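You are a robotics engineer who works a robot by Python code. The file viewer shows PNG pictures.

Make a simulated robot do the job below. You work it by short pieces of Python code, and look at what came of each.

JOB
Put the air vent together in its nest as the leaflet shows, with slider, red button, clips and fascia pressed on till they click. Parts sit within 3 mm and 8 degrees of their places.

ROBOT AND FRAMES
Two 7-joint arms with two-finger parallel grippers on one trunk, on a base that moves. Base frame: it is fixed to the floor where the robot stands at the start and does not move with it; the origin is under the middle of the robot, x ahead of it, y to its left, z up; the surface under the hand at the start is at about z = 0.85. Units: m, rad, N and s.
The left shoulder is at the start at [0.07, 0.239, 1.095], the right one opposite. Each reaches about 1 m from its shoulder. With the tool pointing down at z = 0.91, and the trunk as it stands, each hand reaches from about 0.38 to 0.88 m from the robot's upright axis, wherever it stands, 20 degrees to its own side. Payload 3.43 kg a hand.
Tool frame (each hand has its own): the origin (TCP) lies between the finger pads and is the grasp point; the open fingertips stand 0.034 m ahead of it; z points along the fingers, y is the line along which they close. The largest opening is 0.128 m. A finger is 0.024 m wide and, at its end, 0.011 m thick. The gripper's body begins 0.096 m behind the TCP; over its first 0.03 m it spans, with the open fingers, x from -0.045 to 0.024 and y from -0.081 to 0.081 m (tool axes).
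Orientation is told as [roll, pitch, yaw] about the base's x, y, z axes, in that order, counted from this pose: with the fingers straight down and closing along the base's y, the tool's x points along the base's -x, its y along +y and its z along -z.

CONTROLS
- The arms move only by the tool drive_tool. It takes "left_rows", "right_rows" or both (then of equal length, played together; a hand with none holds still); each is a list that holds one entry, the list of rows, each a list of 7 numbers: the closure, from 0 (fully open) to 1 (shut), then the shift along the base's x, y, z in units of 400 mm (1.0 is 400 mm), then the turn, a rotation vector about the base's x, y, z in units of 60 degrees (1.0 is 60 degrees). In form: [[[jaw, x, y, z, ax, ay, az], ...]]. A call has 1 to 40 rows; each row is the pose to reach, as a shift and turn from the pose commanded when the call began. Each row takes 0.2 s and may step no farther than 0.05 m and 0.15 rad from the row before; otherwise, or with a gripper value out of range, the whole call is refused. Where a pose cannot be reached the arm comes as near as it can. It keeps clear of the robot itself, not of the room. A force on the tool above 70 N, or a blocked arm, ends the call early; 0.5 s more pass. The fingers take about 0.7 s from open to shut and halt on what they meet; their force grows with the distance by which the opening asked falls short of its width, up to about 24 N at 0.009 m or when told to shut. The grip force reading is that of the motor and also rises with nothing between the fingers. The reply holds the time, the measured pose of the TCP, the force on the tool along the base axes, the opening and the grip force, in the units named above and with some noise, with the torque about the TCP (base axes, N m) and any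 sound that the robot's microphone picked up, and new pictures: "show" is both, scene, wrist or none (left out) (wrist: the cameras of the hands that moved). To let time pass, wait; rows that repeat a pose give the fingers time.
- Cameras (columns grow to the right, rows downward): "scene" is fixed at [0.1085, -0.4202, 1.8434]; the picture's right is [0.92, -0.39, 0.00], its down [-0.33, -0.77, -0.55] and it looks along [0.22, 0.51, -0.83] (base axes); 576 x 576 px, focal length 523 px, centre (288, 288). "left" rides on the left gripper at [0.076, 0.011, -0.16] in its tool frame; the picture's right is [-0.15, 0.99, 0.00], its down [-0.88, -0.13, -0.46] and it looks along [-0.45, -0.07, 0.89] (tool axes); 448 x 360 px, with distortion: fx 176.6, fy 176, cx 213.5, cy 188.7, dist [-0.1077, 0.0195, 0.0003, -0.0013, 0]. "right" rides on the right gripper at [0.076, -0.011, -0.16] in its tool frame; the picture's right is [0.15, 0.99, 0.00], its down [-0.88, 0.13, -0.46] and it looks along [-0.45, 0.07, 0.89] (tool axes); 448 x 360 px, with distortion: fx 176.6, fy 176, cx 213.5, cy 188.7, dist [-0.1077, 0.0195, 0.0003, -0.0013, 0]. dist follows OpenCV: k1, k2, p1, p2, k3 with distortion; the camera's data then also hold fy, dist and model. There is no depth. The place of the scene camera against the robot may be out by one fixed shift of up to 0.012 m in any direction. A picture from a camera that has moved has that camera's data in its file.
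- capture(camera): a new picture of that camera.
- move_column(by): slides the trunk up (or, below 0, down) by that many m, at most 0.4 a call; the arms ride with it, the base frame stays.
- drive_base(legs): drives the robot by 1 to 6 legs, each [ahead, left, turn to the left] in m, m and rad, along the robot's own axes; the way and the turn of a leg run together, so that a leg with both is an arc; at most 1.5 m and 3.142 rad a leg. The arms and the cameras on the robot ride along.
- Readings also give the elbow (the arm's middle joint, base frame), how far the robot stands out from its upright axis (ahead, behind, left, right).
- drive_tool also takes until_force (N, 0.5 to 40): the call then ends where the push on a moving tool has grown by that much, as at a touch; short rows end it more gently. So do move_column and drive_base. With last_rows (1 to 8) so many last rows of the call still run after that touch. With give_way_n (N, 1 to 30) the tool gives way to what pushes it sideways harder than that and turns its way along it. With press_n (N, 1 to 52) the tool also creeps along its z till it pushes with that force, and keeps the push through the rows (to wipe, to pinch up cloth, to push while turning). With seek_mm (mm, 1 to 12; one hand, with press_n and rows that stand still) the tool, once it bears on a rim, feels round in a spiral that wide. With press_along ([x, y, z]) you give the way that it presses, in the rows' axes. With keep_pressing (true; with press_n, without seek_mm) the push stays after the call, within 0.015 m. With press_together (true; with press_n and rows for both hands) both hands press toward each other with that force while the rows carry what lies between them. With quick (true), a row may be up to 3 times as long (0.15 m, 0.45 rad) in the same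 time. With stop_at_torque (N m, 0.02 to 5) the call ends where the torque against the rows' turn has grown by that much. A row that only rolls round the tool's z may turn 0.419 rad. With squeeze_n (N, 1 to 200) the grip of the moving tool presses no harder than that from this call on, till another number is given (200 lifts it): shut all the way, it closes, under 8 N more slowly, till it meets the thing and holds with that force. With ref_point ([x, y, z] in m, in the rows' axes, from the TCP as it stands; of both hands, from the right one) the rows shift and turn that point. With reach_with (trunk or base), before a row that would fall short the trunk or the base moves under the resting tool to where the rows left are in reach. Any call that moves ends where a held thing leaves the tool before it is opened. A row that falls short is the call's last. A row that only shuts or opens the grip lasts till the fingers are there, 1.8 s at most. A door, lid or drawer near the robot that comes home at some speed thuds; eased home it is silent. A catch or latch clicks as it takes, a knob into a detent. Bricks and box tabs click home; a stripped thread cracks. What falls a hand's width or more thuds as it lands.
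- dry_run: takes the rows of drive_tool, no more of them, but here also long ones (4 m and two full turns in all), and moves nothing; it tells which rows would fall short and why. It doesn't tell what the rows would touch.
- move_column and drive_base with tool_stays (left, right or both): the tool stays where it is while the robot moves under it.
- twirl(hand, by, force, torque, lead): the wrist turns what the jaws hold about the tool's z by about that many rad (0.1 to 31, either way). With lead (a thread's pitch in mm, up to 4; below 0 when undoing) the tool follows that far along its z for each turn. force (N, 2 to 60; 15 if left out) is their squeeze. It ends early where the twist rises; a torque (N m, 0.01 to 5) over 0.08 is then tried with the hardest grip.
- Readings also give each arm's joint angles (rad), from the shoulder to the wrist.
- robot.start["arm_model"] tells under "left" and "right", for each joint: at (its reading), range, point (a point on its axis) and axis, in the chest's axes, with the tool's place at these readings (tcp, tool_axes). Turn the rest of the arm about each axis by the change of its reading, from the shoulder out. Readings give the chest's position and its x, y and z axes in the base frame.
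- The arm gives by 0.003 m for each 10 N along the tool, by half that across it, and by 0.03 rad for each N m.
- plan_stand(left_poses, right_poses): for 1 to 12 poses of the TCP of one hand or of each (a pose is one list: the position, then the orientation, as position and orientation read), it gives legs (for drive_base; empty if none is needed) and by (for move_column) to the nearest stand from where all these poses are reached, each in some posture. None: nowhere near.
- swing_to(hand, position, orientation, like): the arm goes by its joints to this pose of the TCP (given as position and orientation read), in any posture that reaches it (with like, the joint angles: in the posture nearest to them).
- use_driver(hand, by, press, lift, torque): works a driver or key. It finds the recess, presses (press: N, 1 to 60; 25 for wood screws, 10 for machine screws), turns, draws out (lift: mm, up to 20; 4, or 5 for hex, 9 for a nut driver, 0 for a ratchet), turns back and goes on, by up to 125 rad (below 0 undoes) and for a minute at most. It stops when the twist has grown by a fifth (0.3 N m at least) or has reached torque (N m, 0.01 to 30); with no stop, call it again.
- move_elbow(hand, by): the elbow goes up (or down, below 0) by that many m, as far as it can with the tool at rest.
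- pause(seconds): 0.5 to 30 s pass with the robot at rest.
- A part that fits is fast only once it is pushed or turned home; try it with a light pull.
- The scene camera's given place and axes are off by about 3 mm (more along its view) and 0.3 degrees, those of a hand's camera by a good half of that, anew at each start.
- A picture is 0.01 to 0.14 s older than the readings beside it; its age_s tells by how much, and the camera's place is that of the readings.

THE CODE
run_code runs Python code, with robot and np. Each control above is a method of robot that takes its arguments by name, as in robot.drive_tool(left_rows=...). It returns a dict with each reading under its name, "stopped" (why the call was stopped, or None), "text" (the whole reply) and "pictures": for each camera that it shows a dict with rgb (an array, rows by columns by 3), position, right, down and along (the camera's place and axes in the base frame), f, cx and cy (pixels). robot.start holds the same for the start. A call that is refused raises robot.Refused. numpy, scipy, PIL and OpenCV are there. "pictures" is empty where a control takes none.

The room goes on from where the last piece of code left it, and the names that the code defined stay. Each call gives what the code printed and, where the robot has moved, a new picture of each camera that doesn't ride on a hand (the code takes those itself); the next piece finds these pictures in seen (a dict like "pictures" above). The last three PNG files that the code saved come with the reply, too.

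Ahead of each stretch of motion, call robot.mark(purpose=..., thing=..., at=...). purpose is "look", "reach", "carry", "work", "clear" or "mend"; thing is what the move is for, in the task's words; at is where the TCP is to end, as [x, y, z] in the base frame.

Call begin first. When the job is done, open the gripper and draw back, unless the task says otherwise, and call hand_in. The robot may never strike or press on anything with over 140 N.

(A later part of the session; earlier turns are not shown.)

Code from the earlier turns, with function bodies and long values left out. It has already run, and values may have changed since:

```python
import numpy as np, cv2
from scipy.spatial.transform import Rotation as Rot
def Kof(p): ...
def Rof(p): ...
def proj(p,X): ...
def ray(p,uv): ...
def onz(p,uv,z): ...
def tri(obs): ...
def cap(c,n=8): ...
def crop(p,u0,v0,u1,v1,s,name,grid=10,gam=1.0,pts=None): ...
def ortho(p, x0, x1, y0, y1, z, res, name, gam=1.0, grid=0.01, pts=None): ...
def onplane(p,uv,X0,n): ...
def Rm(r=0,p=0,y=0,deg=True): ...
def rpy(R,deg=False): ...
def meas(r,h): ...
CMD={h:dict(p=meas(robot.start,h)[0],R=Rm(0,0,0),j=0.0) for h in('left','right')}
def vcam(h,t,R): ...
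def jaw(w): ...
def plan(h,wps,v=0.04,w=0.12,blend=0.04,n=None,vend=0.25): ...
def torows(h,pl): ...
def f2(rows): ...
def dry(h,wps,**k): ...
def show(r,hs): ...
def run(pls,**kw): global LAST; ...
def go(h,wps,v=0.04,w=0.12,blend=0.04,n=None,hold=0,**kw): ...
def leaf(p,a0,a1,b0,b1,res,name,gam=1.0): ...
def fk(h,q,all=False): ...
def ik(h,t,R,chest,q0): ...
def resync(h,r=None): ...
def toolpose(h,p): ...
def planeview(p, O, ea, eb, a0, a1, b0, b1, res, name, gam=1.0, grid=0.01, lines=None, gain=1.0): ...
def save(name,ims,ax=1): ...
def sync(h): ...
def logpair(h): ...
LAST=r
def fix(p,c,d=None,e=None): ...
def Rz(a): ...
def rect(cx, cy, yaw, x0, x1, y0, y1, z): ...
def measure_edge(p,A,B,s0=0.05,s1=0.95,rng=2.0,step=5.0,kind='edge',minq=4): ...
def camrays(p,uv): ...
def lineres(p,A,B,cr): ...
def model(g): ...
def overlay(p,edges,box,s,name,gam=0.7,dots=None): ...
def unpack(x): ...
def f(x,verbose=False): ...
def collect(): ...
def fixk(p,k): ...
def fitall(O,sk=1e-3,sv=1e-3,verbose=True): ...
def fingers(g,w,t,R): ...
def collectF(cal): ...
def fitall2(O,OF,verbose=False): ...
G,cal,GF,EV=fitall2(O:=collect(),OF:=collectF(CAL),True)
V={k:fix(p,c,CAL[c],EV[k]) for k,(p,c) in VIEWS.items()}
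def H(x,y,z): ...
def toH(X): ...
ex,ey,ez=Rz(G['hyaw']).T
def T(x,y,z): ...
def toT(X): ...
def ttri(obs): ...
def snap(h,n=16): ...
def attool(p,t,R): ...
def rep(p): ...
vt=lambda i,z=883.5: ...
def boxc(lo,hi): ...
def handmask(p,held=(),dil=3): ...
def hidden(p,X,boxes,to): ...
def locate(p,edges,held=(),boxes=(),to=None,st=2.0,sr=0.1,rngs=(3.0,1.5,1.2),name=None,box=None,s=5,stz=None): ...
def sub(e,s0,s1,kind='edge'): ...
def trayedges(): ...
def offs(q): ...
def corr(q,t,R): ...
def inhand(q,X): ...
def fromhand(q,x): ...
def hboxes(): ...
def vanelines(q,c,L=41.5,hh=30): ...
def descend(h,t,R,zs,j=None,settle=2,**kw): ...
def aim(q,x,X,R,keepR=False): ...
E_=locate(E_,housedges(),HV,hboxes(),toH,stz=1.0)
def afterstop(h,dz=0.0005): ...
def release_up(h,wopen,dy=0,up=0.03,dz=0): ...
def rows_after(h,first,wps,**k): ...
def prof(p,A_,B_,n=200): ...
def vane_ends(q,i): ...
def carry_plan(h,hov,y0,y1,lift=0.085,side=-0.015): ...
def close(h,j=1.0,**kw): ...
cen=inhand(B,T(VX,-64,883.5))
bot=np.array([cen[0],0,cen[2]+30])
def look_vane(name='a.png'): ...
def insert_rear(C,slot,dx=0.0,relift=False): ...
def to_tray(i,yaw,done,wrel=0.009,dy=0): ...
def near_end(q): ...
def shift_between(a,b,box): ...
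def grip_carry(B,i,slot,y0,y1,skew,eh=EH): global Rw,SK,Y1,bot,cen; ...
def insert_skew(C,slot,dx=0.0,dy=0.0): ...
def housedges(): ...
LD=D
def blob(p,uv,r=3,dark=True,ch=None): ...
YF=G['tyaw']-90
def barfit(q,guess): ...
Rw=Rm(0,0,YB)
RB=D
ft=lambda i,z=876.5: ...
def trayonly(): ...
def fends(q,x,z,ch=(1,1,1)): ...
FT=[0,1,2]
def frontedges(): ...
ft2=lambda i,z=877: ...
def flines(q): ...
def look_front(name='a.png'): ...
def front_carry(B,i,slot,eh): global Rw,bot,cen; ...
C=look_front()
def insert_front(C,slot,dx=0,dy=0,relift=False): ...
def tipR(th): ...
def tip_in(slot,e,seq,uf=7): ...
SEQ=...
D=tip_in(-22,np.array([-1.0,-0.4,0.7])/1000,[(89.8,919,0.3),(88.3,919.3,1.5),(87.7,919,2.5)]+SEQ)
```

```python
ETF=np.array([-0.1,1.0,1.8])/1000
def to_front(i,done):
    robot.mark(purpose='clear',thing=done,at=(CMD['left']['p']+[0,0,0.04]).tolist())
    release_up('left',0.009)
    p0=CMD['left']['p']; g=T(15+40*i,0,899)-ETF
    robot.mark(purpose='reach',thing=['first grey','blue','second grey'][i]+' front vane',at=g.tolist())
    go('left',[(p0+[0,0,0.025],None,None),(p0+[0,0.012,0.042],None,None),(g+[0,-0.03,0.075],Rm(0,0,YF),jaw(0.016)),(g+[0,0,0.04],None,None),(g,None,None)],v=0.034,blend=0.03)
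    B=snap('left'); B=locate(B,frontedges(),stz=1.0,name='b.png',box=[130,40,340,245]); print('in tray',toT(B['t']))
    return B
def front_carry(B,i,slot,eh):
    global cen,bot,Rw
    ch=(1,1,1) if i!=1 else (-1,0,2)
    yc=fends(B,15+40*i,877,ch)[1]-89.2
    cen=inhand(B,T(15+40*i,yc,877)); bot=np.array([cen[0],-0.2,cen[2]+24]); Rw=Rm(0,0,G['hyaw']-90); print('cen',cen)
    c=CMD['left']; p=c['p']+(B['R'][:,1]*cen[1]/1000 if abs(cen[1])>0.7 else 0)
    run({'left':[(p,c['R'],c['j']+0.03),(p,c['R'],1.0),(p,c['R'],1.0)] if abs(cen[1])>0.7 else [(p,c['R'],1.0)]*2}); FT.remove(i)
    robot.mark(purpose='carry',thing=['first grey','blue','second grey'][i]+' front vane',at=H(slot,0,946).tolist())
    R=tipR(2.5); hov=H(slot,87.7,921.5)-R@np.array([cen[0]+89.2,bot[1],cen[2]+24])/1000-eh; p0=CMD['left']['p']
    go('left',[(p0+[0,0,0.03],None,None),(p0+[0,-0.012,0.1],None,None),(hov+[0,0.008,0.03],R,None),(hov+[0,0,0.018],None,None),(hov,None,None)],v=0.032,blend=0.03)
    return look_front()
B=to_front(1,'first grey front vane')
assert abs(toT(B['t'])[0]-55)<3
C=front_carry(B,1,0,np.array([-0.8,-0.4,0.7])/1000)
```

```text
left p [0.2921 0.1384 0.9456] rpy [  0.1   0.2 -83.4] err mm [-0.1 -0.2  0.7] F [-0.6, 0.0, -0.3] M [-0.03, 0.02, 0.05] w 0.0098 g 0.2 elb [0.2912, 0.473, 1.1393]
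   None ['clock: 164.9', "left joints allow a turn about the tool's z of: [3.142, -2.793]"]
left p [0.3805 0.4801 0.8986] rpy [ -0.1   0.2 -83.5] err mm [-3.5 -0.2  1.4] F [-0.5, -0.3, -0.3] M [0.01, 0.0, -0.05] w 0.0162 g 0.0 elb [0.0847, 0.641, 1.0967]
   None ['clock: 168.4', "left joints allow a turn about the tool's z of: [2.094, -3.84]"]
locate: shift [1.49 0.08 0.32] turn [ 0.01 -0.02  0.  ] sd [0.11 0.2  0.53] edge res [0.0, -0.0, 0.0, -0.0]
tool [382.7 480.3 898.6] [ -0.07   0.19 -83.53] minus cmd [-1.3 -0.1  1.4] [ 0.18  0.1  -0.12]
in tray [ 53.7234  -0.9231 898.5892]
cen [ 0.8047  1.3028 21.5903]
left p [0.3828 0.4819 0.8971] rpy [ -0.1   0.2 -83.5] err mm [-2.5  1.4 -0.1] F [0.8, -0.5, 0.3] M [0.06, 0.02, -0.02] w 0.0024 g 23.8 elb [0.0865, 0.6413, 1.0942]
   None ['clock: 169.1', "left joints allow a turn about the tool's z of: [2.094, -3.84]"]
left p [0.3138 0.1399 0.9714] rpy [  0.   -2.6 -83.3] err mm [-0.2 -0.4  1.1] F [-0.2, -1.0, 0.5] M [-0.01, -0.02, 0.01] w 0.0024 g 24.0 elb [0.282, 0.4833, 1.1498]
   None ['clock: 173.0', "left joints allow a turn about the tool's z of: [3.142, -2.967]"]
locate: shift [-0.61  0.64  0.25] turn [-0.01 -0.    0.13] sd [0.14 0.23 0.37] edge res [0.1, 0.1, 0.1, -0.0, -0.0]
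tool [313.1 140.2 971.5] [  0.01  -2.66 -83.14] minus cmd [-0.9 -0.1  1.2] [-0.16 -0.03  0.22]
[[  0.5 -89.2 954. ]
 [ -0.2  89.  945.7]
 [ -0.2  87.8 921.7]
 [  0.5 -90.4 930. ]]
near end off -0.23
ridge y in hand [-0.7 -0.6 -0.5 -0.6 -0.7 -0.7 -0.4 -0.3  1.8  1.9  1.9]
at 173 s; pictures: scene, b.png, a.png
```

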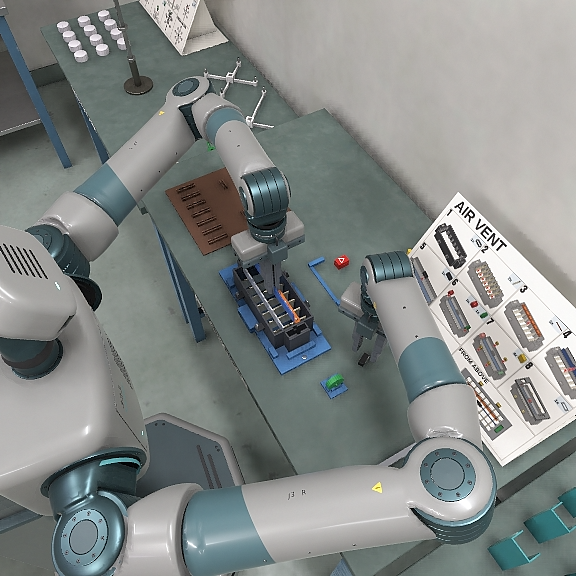

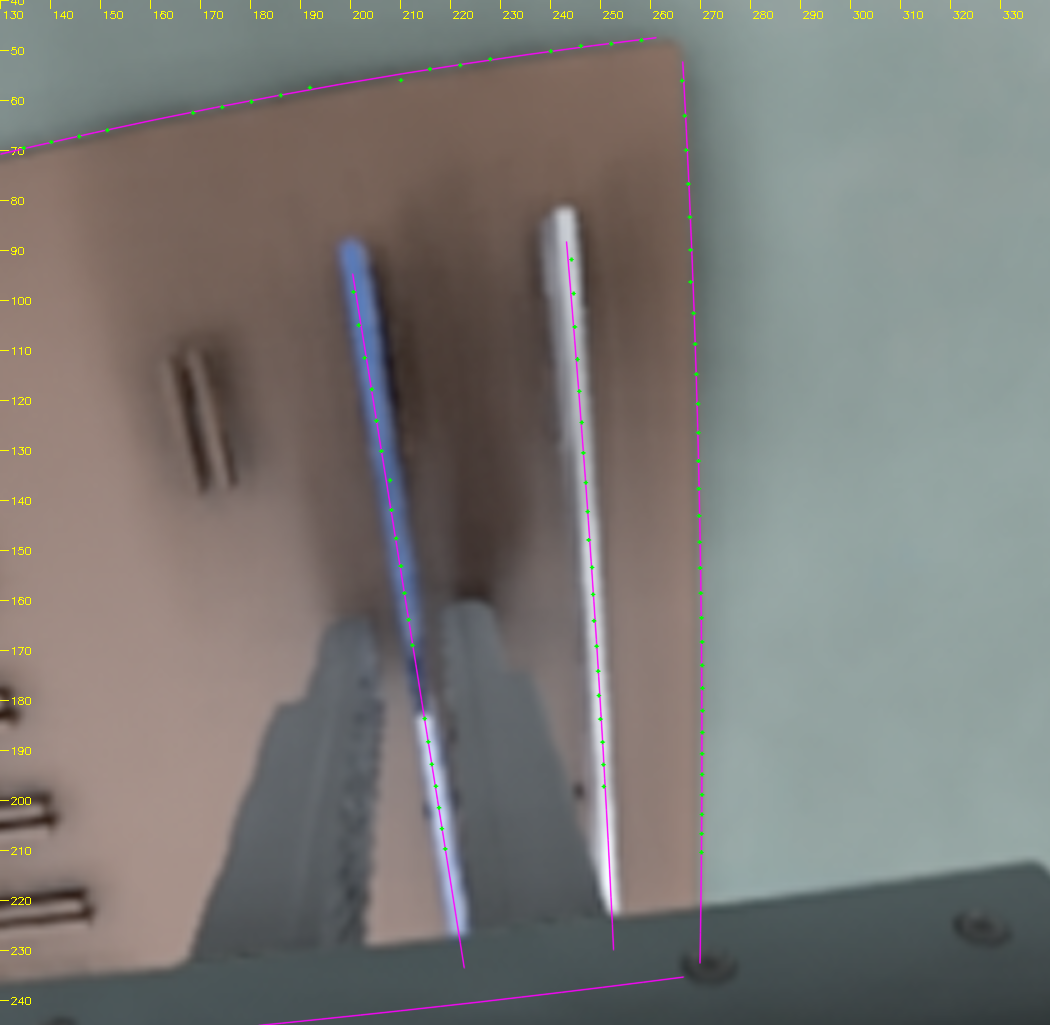

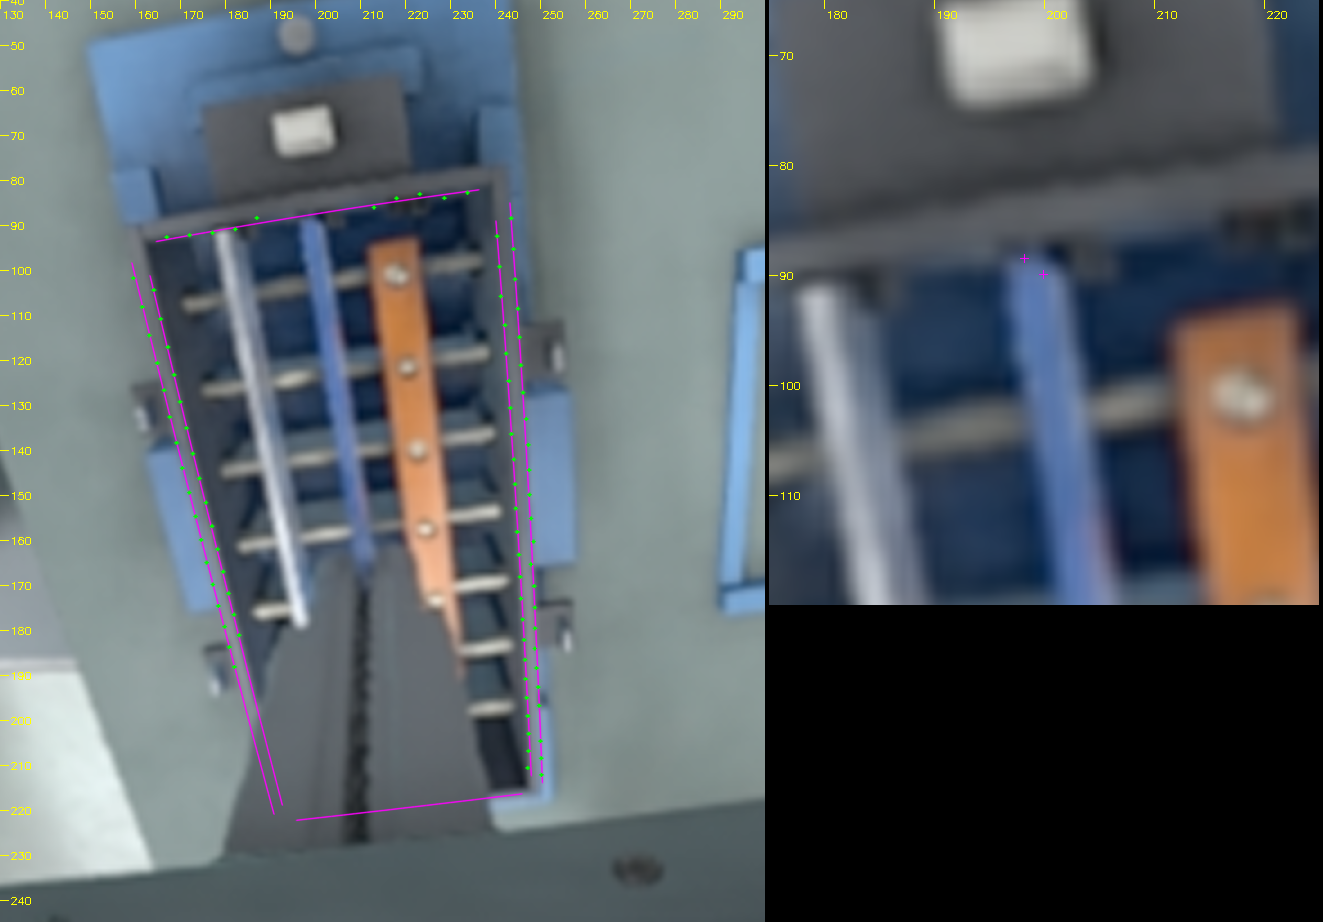

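```python
D=tip_in(0,offs(C)[0],[(87.7,919,2.5)]+SEQ)
```

```text
left p [0.3124 0.14   0.943 ] rpy [  0.    0.2 -83.4] err mm [-1.7  0.5  1.6] F [0.7, 0.7, -1.1] M [0.04, -0.01, 0.0] w 0.0024 g 23.9 elb [0.2924, 0.4748, 1.1362]
   stopped in row 19 (left hand): the force on the tool changed by as much as was asked; the commanded pose now lies on the row's line, as far along as the tool got ['clock: 177.7', "left joints allow a turn about the tool's z of: [3.142, -2.967]", "stopped in row 19 (left hand): the force on the tool changed by as much as was asked; the commanded pose now lies on the row's line, as far along as the tool got"]
locate: shift [ 0.47 -0.98  1.25] turn [-0.02 -0.    0.11] sd [0.11 0.13 0.31] edge res [0.1, 0.1, -0.0, -0.0, -0.1]
tool [313.3 139.2 944.4] [  0.04   0.2  -83.24] minus cmd [-0.8 -0.3  1.9] [ 0.2  -0.01  0.12]
[[  0.4 -89.3 922.5]
 [  0.1  89.1 923.1]
 [  0.1  89.2 899.1]
 [  0.5 -89.2 898.5]]
near end off -0.38
ridge y in hand [-0.6 -0.4 -0.3 -0.3 -0.1 -0.5 -0.3 -0.3  0.  -0.2 -0.3]
at 178 s; pictures: scene, a.png
```

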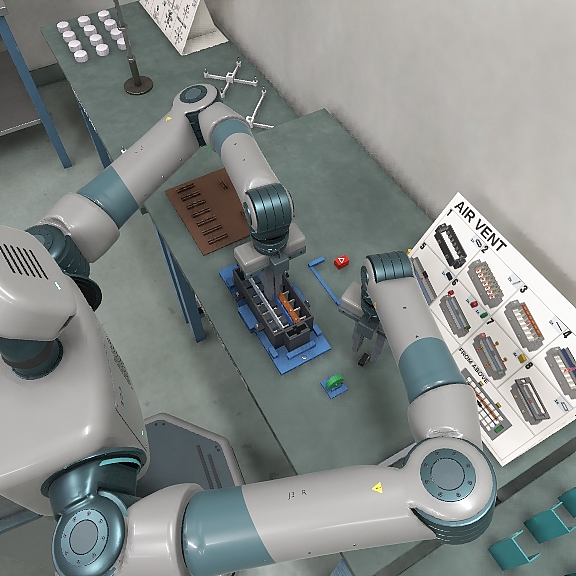

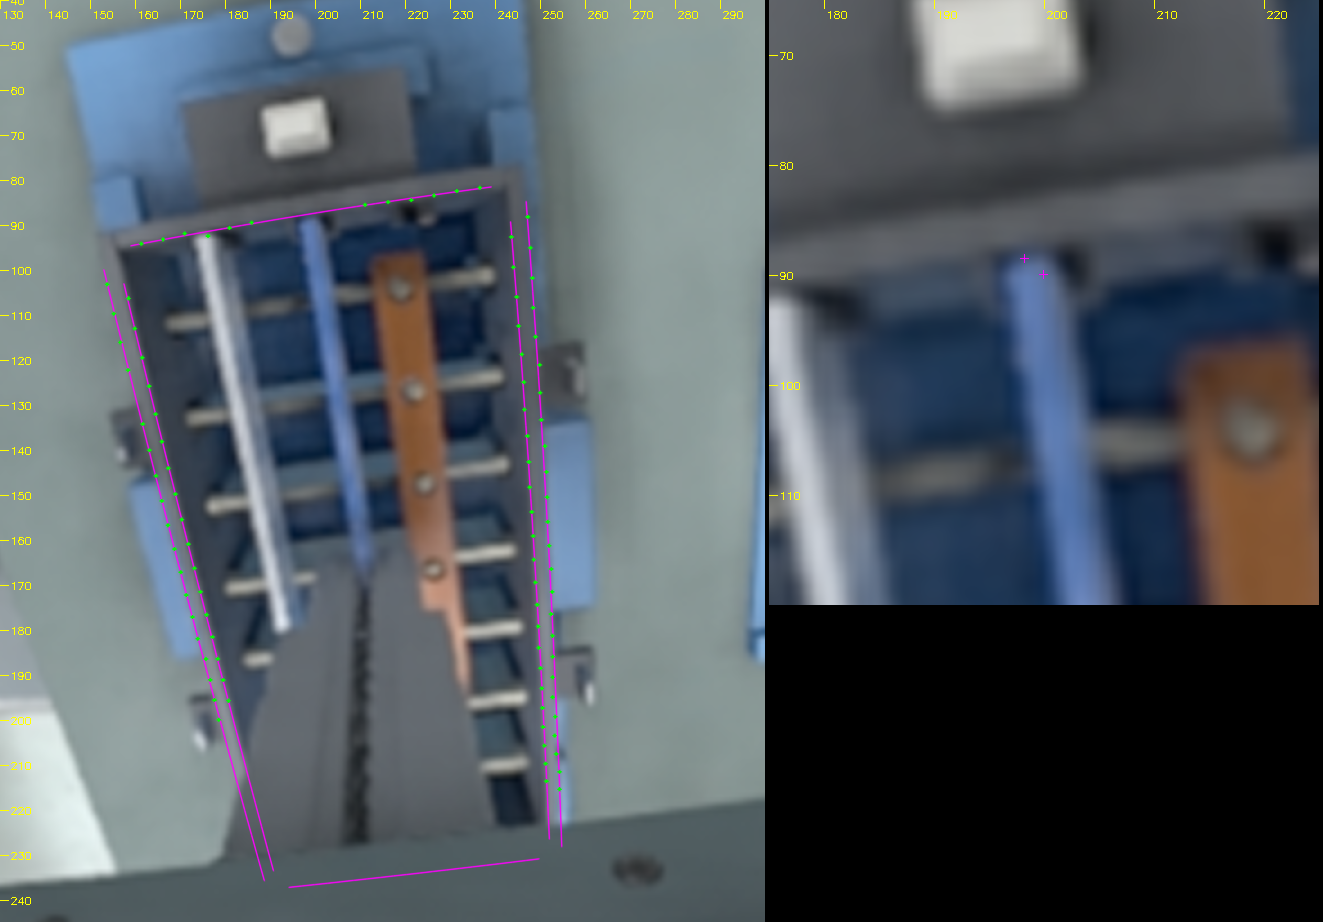

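```python
ETF=np.array([-0.9,0.3,1.6])/1000
B=to_front(2,'blue front vane')
assert abs(toT(B['t'])[0]-95)<3
C=front_carry(B,2,22,np.array([-0.8,-0.2,1.2])/1000)
```

```text
left p [0.314  0.1412 0.9443] rpy [  0.    0.2 -83.4] err mm [-0.1  1.7  1.8] F [0.8, 0.3, -0.5] M [0.02, 0.0, 0.02] w 0.0086 g 0.1 elb [0.2899, 0.4723, 1.1371]
   None ['clock: 178.7', "left joints allow a turn about the tool's z of: [3.142, -2.967]"]
left p [0.424  0.486  0.9008] rpy [ -0.1   0.  -83.4] err mm [-0.5  0.4  3.4] F [0.2, 1.0, -0.6] M [-0.01, -0.01, -0.01] w 0.0155 g 0.1 elb [0.1178, 0.6292, 1.095]
   None ['clock: 183.0', "left joints allow a turn about the tool's z of: [2.094, -3.84]"]
locate: shift [ 0.88 -0.55  0.27] turn [-0.   -0.02 -0.05] sd [0.14 0.25 0.86] edge res [0.1, -0.0, 0.1]
tool [425.3 485.3 900.8] [ -0.07  -0.01 -83.49] minus cmd [ 0.8 -0.3  3.4] [-0.02  0.07 -0.08]
in tray [ 96.5853  -0.8174 900.7742]
cen [ 0.5302 -1.5578 23.7759]
left p [0.4235 0.4842 0.9003] rpy [ -0.1  -0.1 -83.4] err mm [ 0.5 -1.2  2.9] F [-0.5, -0.3, 2.2] M [0.02, 0.02, -0.01] w 0.0019 g 25.1 elb [0.1158, 0.626, 1.0943]
   None ['clock: 183.8', "left joints allow a turn about the tool's z of: [2.094, -3.84]"]
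left p [0.3357 0.1412 0.9741] rpy [  0.1  -2.4 -83.3] err mm [-0.1 -1.8  2.2] F [1.1, -0.6, 0.1] M [0.05, 0.01, -0.02] w 0.0019 g 24.0 elb [0.2843, 0.4796, 1.1465]
   None ['clock: 188.3', "left joints allow a turn about the tool's z of: [3.142, -2.967]"]
locate: shift [0.25 0.48 0.23] turn [0.02 0.01 0.01] sd [0.17 0.21 0.43] edge res [0.1, 0.4, -0.2, -0.1, -0.1]
tool [336.3 141.8 974.8] [  0.05  -2.42 -83.26] minus cmd [ 0.5 -1.3  2.8] [ 0.08 -0.04  0.09]
[[ 23.5 -90.7 954.7]
 [ 23.2  87.6 947.2]
 [ 23.3  86.6 923.2]
 [ 23.6 -91.7 930.8]]
near end off 1.13
ridge y in hand [-0.4 -0.4 -0.4 -0.4 -0.3 -0.2 -0.2 -0.2 -0.1 -0.2 -0.2]
at 188 s; pictures: scene, b.png, a.png
```

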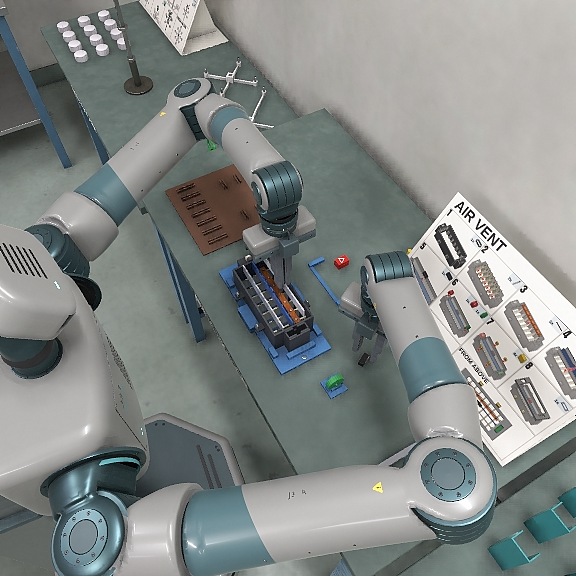

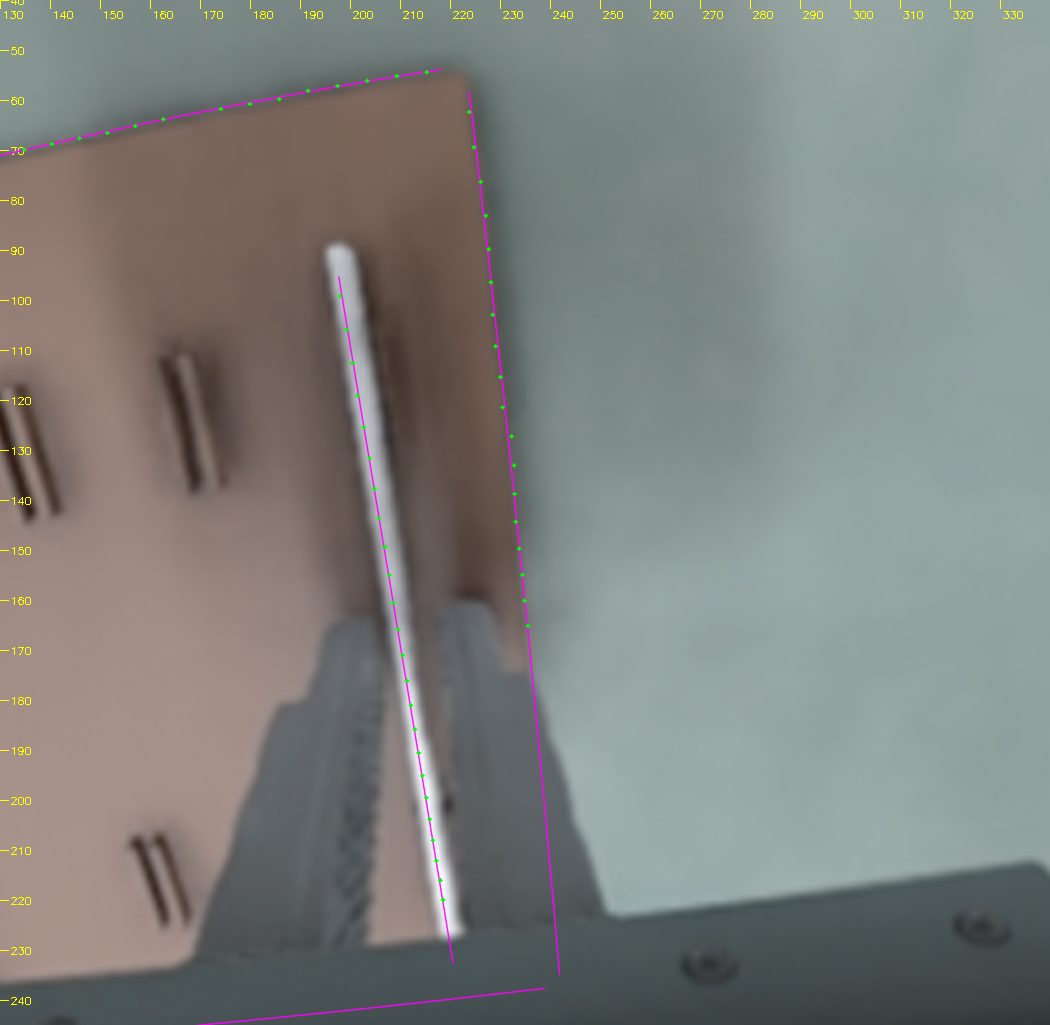

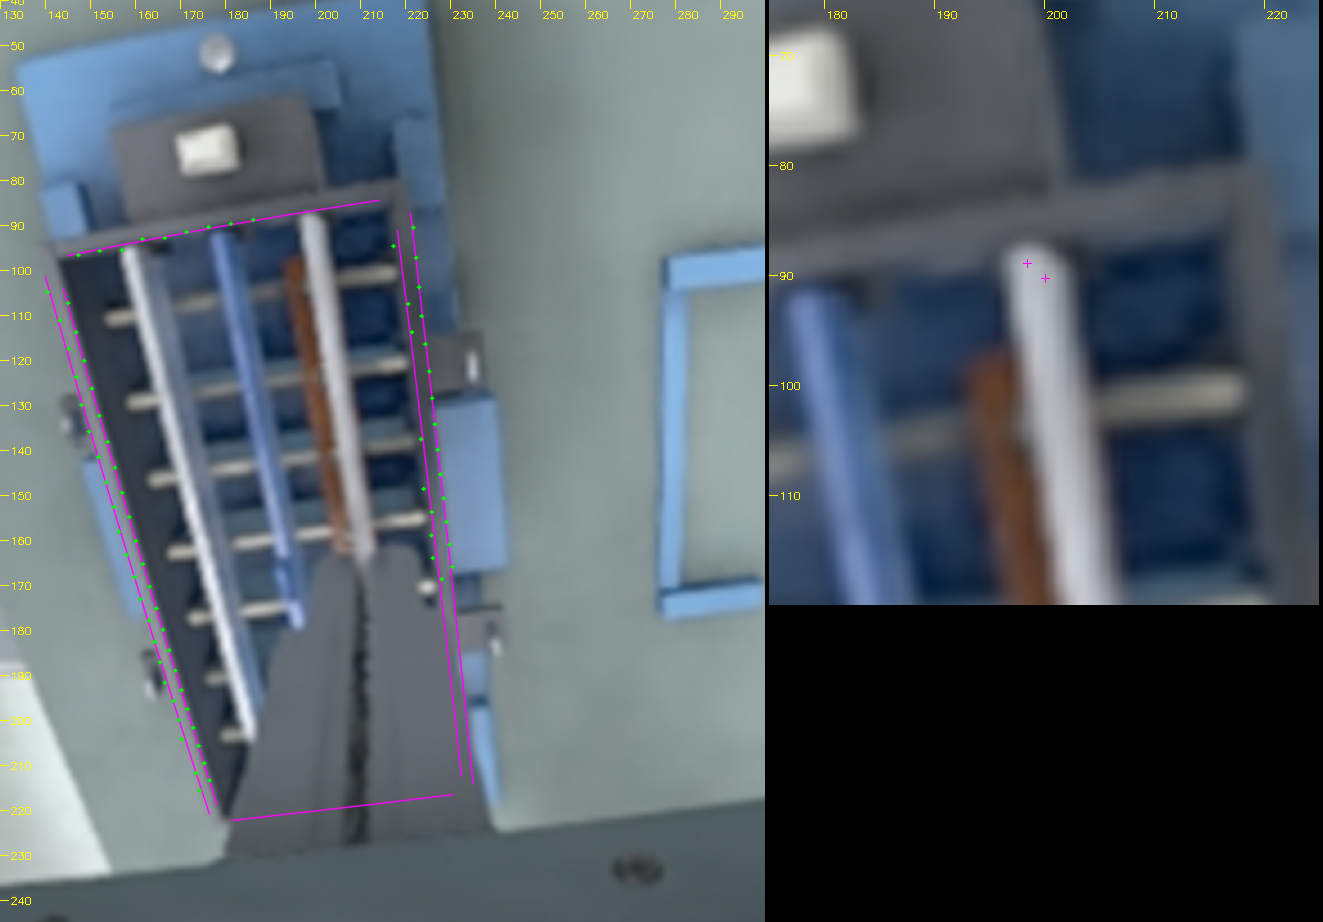

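```python
cen[0]+=1.25
D=tip_in(22,np.array([0.2,-1.0,2.2])/1000,[(87.7,919.5,2.5)]+SEQ)
```

```text
left p [0.3338 0.141  0.9473] rpy [  0.1  -0.2 -83.3] err mm [-1.2 -0.9  4.7] F [1.4, 0.8, 7.2] M [0.18, 0.0, -0.04] w 0.0019 g 24.3 elb [0.2924, 0.4726, 1.1307]
   None ['clock: 192.3', "left joints allow a turn about the tool's z of: [3.142, -2.967]"]
locate: shift [0.77 0.   0.53] turn [-0.    0.01  0.  ] sd [0.13 0.15 0.36] edge res [0.0, 0.3, -0.0, -0.1, -0.2]
tool [334.7 141.1 948. ] [  0.07  -0.16 -83.29] minus cmd [-0.3 -0.8  5.5] [-0.15 -0.09  0.07]
[[ 21.9 -89.  924.5]
 [ 21.6  89.4 924. ]
 [ 21.7  89.3 900. ]
 [ 21.9 -89.1 900.5]]
near end off -0.12
ridge y in hand [-0.3 -0.3 -0.3 -0.2 -0.2 -0.2 -0.2 -0.3 -0.3 -0.2 -0.2]
at 192 s; pictures: scene, a.png
```

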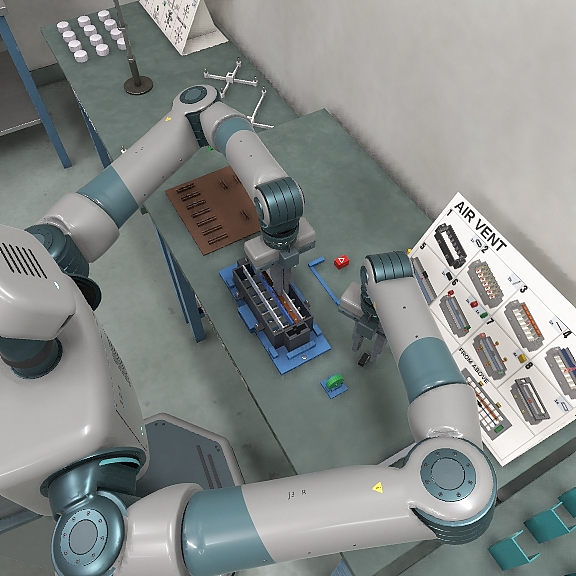

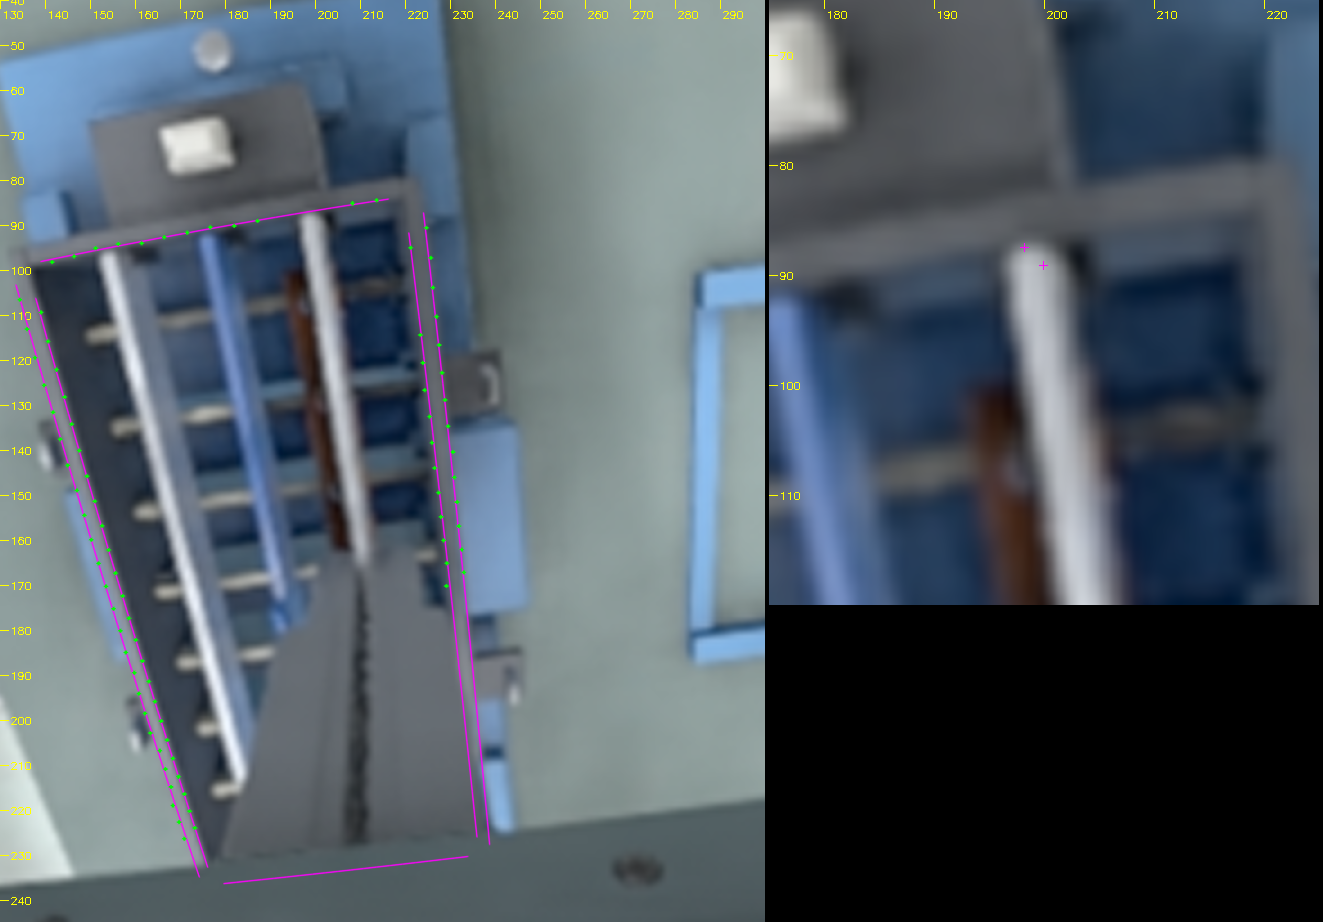

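```python
LF3=D
ims=[planeview(q,H(0,108,921),-ey,ex,-0.022,0.022,-0.028,0.028,0.00013,None,gam=0.7,grid=0.005) for q in(V['R3'],RB,LF3,V['R0'],V['L4'],LD,E_,V['S1'])]
save('a.png',[np.concatenate(ims[i:i+4],1) for i in(0,4)],0)
c0=np.array([0.505,0.1925,0.866])
ims=[planeview(q,c0,-ey,ex,-0.025,0.025,-0.03,0.03,0.00014,None,gam=0.8,grid=0.005) for q in(V['R3'],V['R0'],V['R2'],V['R4'],V['S1'],V['L0'])]
save('b.png',[np.concatenate(ims[i:i+3],1) for i in(0,3)],0)
crop(RB,180,35,245,85,14,'c.png',gam=0.8);
```

```text
at 192 s; pictures: a.png, b.png, c.png
```

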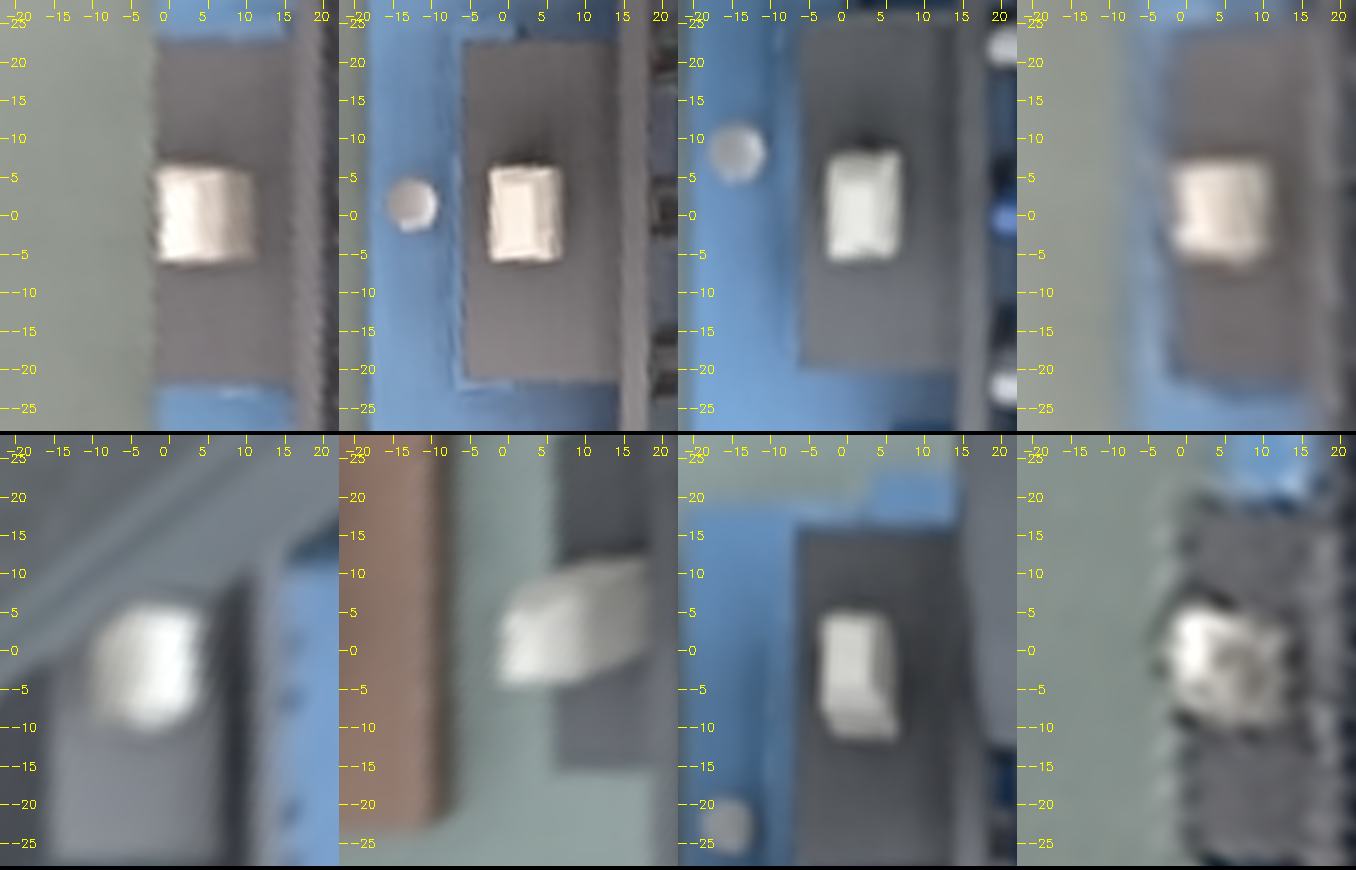

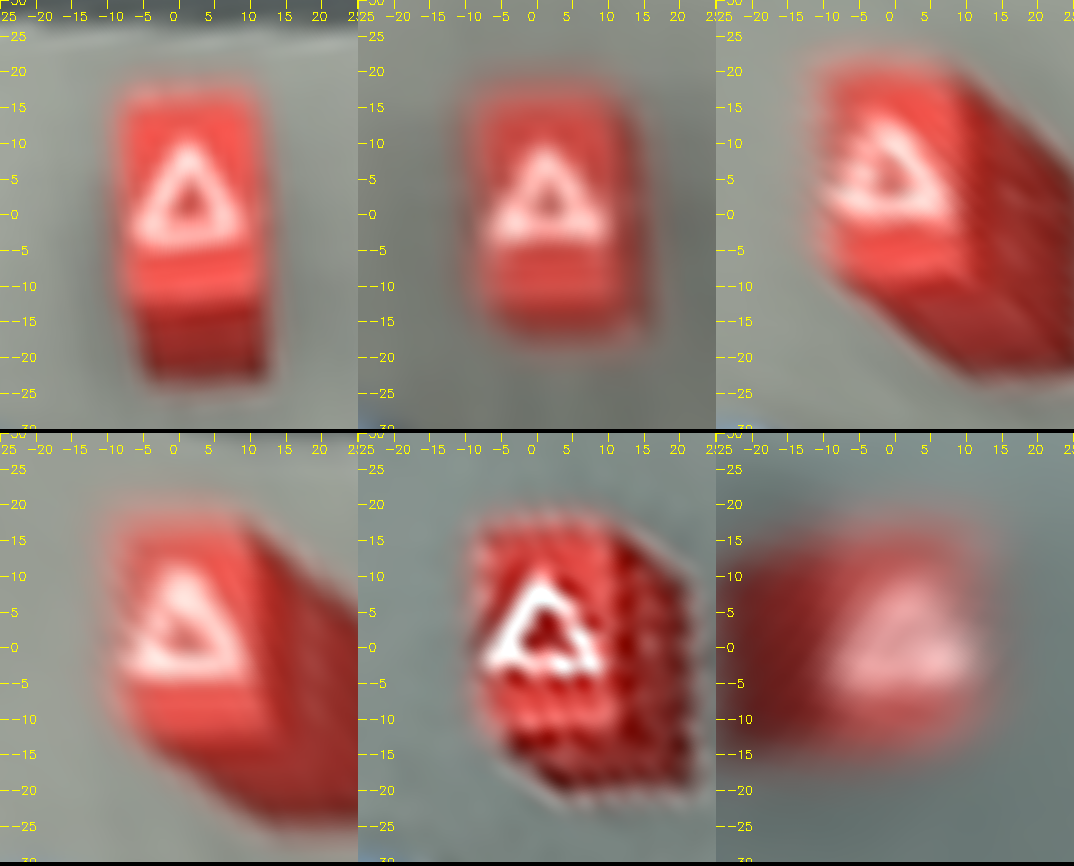

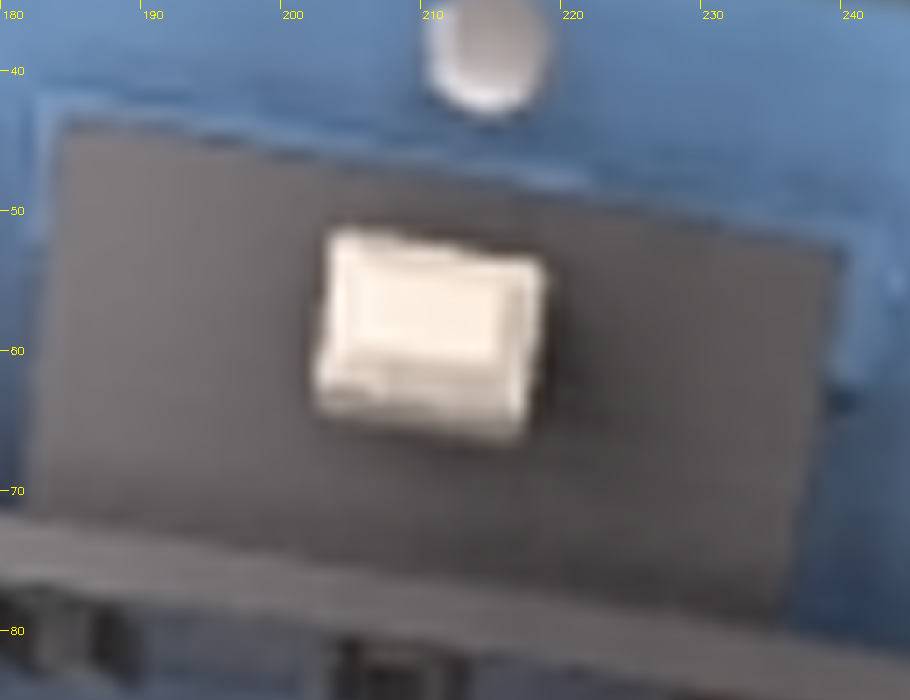

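```python
def boxpts(b):
    cx,cy,yaw,L,W,z0,z1=b
    return (boxc((-L/2,-W/2,z0),(L/2,W/2,z1))@Rz(yaw).T+[cx,cy,0])/1000
FACES=[(0,1,3,2),(4,6,7,5),(0,4,5,1),(2,3,7,6),(0,2,6,4),(1,5,7,3)]
def render_cov(p,polys,roi,ss=6,sig=0.7):
    u0,v0,u1,v1=roi; Hh,Ww=(v1-v0)*ss,(u1-u0)*ss; idm=np.zeros((Hh,Ww),np.uint8)
    for i,P in enumerate(polys):
        if P is None: continue
        uv=(proj(p,P)-[u0,v0]+0.5)*ss-0.5; cv2.fillPoly(idm,[np.int32(np.round(uv*64))],i+1,cv2.LINE_8,6)
    return [cv2.GaussianBlur(cv2.resize((idm==i).astype(np.float32),(u1-u0,v1-v0),interpolation=cv2.INTER_AREA),(0,0),sig,borderType=cv2.BORDER_REPLICATE) for i in range(len(polys)+1)]
def boxpolys(p,P):
    c=P.mean(0); out=[]
    for f in FACES:
        Q=P[list(f)]; n=Q.mean(0)-c
        out.append(Q if n@(p['position']-Q.mean(0))>0 else None)
    return out
def fitshape(views,x0,free,shape,steps,pad=5,prior=None,name=None,masks=None,s=12):
    """analysis by synthesis: shape(p,x) -> polygons, flat colour per face, smooth background"""
    x0=np.array(x0,float); D=[]
    for k,p in enumerate(views):
        uv=np.concatenate([proj(p,P) for P in shape(p,x0) if P is not None]); lo=np.floor(uv.min(0)).astype(int)-pad; hi=np.ceil(uv.max(0)).astype(int)+pad+1
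        roi=(lo[0],lo[1],hi[0],hi[1]); im=p['rgbf'][lo[1]:hi[1],lo[0]:hi[0]]
        m=np.ones(im.shape[:2],bool)
        if masks and masks[k] is not None: m=masks[k][lo[1]:hi[1],lo[0]:hi[0]]==0
        U,W=np.meshgrid(np.linspace(-1,1,im.shape[1]),np.linspace(-1,1,im.shape[0]))
        sig=0.55 if 'dist' not in p else(0.65 if p['right']@(p['R'][:,0] if 'R' in p else np.array([-1,0,0]))>0 else 1.0)
        D.append((p,roi,im,m,U,W,sig))
    def res(x,show=False):
        out=[];pics=[]
        for p,roi,im,m,U,W,sig in D:
            cov=render_cov(p,shape(p,x),roi,ss=10,sig=sig); b=cov[0]
            A_=np.stack(cov+[b*U,b*W,b*U*U,b*W*W,b*U*W],-1); M=A_[m]
            co=np.linalg.solve(M.T@M+1e-3*np.eye(M.shape[1]),M.T@im[m]); out.append(((M@co)-im[m]).ravel()/6)
            if show: pics.append(np.concatenate([cv2.resize(np.clip(255*(np.clip(a,0,255)/255)**.7,0,255).astype(np.uint8),None,fx=s,fy=s,interpolation=cv2.INTER_CUBIC) for a in(im*(0.5+0.5*m[...,None]),A_@co)],0))
        if show: return pics
        if prior is not None: out.append(np.array([(x[i]-v)/sd for i,(v,sd) in prior.items()]))
        return np.concatenate(out)
    x=x0.copy()
    for it in range(10):
        r=res(x); J=[]
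        for i in free:
            d=np.zeros(len(x)); d[i]=steps[i]; J.append((res(x+d)-res(x-d))/(2*steps[i]))
        J=np.array(J).T; dx=-np.linalg.lstsq(J,r,rcond=None)[0]; dx=np.clip(dx,-4*np.array(steps)[free],4*np.array(steps)[free]); x[free]+=dx
        if np.abs(dx/np.array(steps)[free]).max()<0.1: break
    print('fit',x.round(2),'rms',round(float(np.sqrt(np.mean(res(x)**2))*6),1),'it',it)
    if name: save(name,res(x,True))
    return x
BOX=lambda p,x:boxpolys(p,boxpts(x)); BST=[.25,.25,1.5,.4,.4,.4,.4]
xs=fitshape([V['R3'],V['R2'],V['S1']],[438.8,-49.6,32.5,24,10.5,850,860],[0,1,2,3,4,5,6],BOX,BST)
R8=snap('right',30)
xs2=fitshape([R8],[438.8,-49.6,32.5,24,10.3,850,860],[0,1,2,3,4,6],BOX,BST,pad=4,name='a.png')
xr=fitshape([V['R3'],V['R4'],V['S1'],V['R0']],[507.5,191.2,8,30,20,850,866],[0,1,2,3,4,5,6],BOX,BST,name='b.png',s=8)
```

```text
fit [440.3  -48.84  34.81  26.08  12.26 846.2  857.37] rms 8.1 it 9
fit [440.71 -48.55  33.7   25.96  12.07 850.   861.79] rms 4.6 it 9
fit [508.37 191.59   8.3   28.81  18.66 847.05 866.35] rms 17.4 it 9
at 192 s; pictures: a.png, b.png
```

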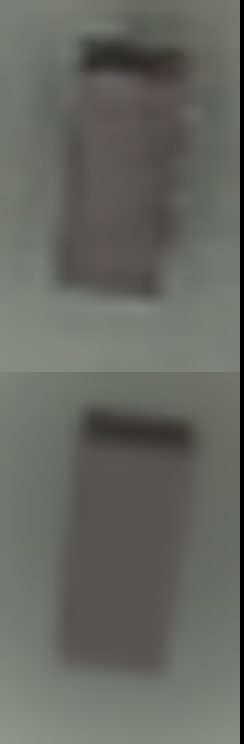

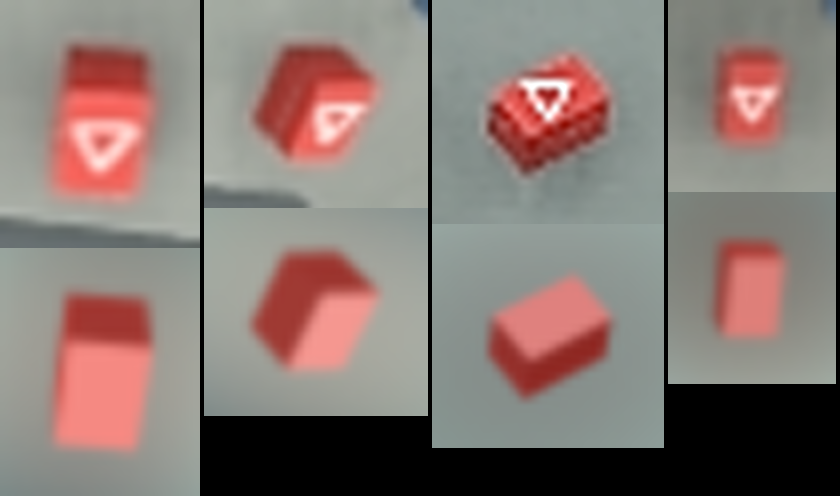

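```python
robot.mark(purpose='clear',thing='second grey front vane',at=(CMD['left']['p']+[0,0,0.04]).tolist())
release_up('left',0.009,dz=0.002)
p0=CMD['left']['p']; gB=np.array([0.5075,0.1935,0.925]); YBn=8.3-90
plL=plan('left',[(p0+[0,0,0.025],None,None),(p0+[0.012,0.004,0.04],None,None),(gB+[-0.02,0,0.045],Rm(0,0,YBn),jaw(0.05)),(gB,None,None)],v=0.03,blend=0.03)
t,R=corr(R8,np.array([xs2[0]/1000,xs2[1]/1000,0.887]),Rm(0,0,xs2[2]-180)); R=Rm(0,0,xs2[2]-180)
plR=plan('right',[(t,R,jaw(0.026))],v=0.012)
plR=[(CMD['right']['p'],CMD['right']['R'],CMD['right']['j'])]*(len(plL)-len(plR))+plR
print(t)
print(robot.dry_run(left_rows=f2(torows('left',plL)),right_rows=f2(torows('right',plR)))['text'])
q=LAST['right_joint angles']; print(fk('right',q,1)[2]+LAST['chest position'])
```

```text
left p [0.333  0.1417 0.9452] rpy [  0.1  -0.2 -83.3] err mm [-2.  -0.2  0.6] F [-0.4, 0.4, -0.1] M [0.0, -0.02, 0.0] w 0.0098 g 0.1 elb [0.2925, 0.4746, 1.1317]
   None ['clock: 193.0', "left joints allow a turn about the tool's z of: [3.142, -2.967]"]
[ 0.4398 -0.0486  0.8868]
every row is in reach
[[-0.0659 -0.1657  1.1008]
 [-0.0659 -0.2418  1.1006]
 [ 0.049  -0.2895  1.1329]
 [ 0.3303 -0.3709  1.2052]
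 [ 0.3852 -0.273   1.1971]
 [ 0.4354 -0.0521  1.1641]
 [ 0.4356 -0.052   1.1091]]
at 193 s; pictures: scene
```

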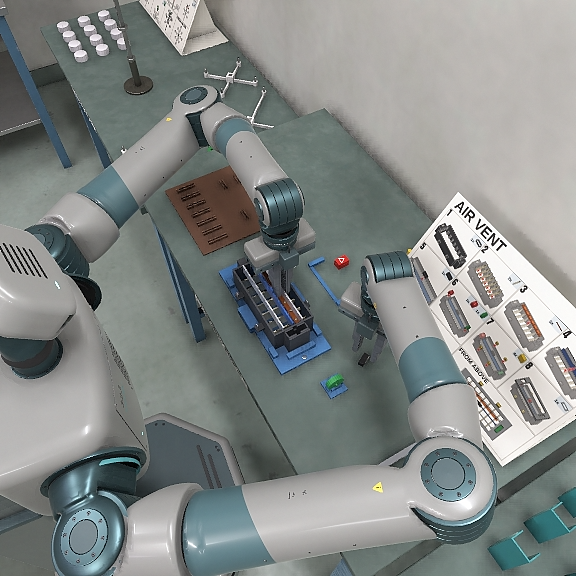

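```python
robot.mark(purpose='reach',thing='slider',at=t.tolist())
r=run({'left':plL,'right':plR})
R9=snap('right',30); rep(R9); L9=snap('left',30); rep(L9)
xs3=fitshape([R9],[440.7,-48.6,33.7,26,12,850,862],[0,1,2,3,4],BOX,BST,pad=3,name='a.png',masks=[handmask(R9,dil=1)])
print('slider in hand',inhand(R9,[xs3[0]/1000,xs3[1]/1000,0.85]))
crop(L9,170,120,260,200,11,'b.png')
S=cap('scene',16); crop(S,210,235,330,365,7,'c.png',gam=0.7);
```

```text
left p [0.5051 0.1942 0.9271] rpy [  0.1  -0.1 -82. ] err mm [-2.4  0.7  2.1] F [0.2, 0.2, -0.4] M [0.0, 0.01, 0.02] w 0.0507 g 0.0 elb [0.301, 0.4618, 1.117]
right p [ 0.4387 -0.048   0.8856] rpy [   0.    -0.2 -146.7] err mm [-1.1  0.6 -1.2] F [-0.1, -0.6, 0.2] M [0.02, 0.01, -0.01] w 0.0262 g 0.0 elb [0.3337, -0.3652, 1.183]
   None ['clock: 195.6', "left joints allow a turn about the tool's z of: [2.443, -3.316]", "right joints allow a turn about the tool's z of: [2.269, -3.665]"]
tool [439.  -48.3 885.8] [   0.05   -0.27 -146.62] minus cmd [-0.8  0.3 -1. ] [-0.19  0.2  -0.32]
tool [505.4 194.2 927.3] [  0.13  -0.13 -82.02] minus cmd [-2.1  0.7  2.3] [-0.11 -0.15 -0.32]
fit [440.7  -47.45  33.87  23.58  10.72 850.   862.  ] rms 4.3 it 9
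slider in hand [ 2.0344  0.172  35.8135]
at 196 s; pictures: scene, a.png, b.png, c.png
```

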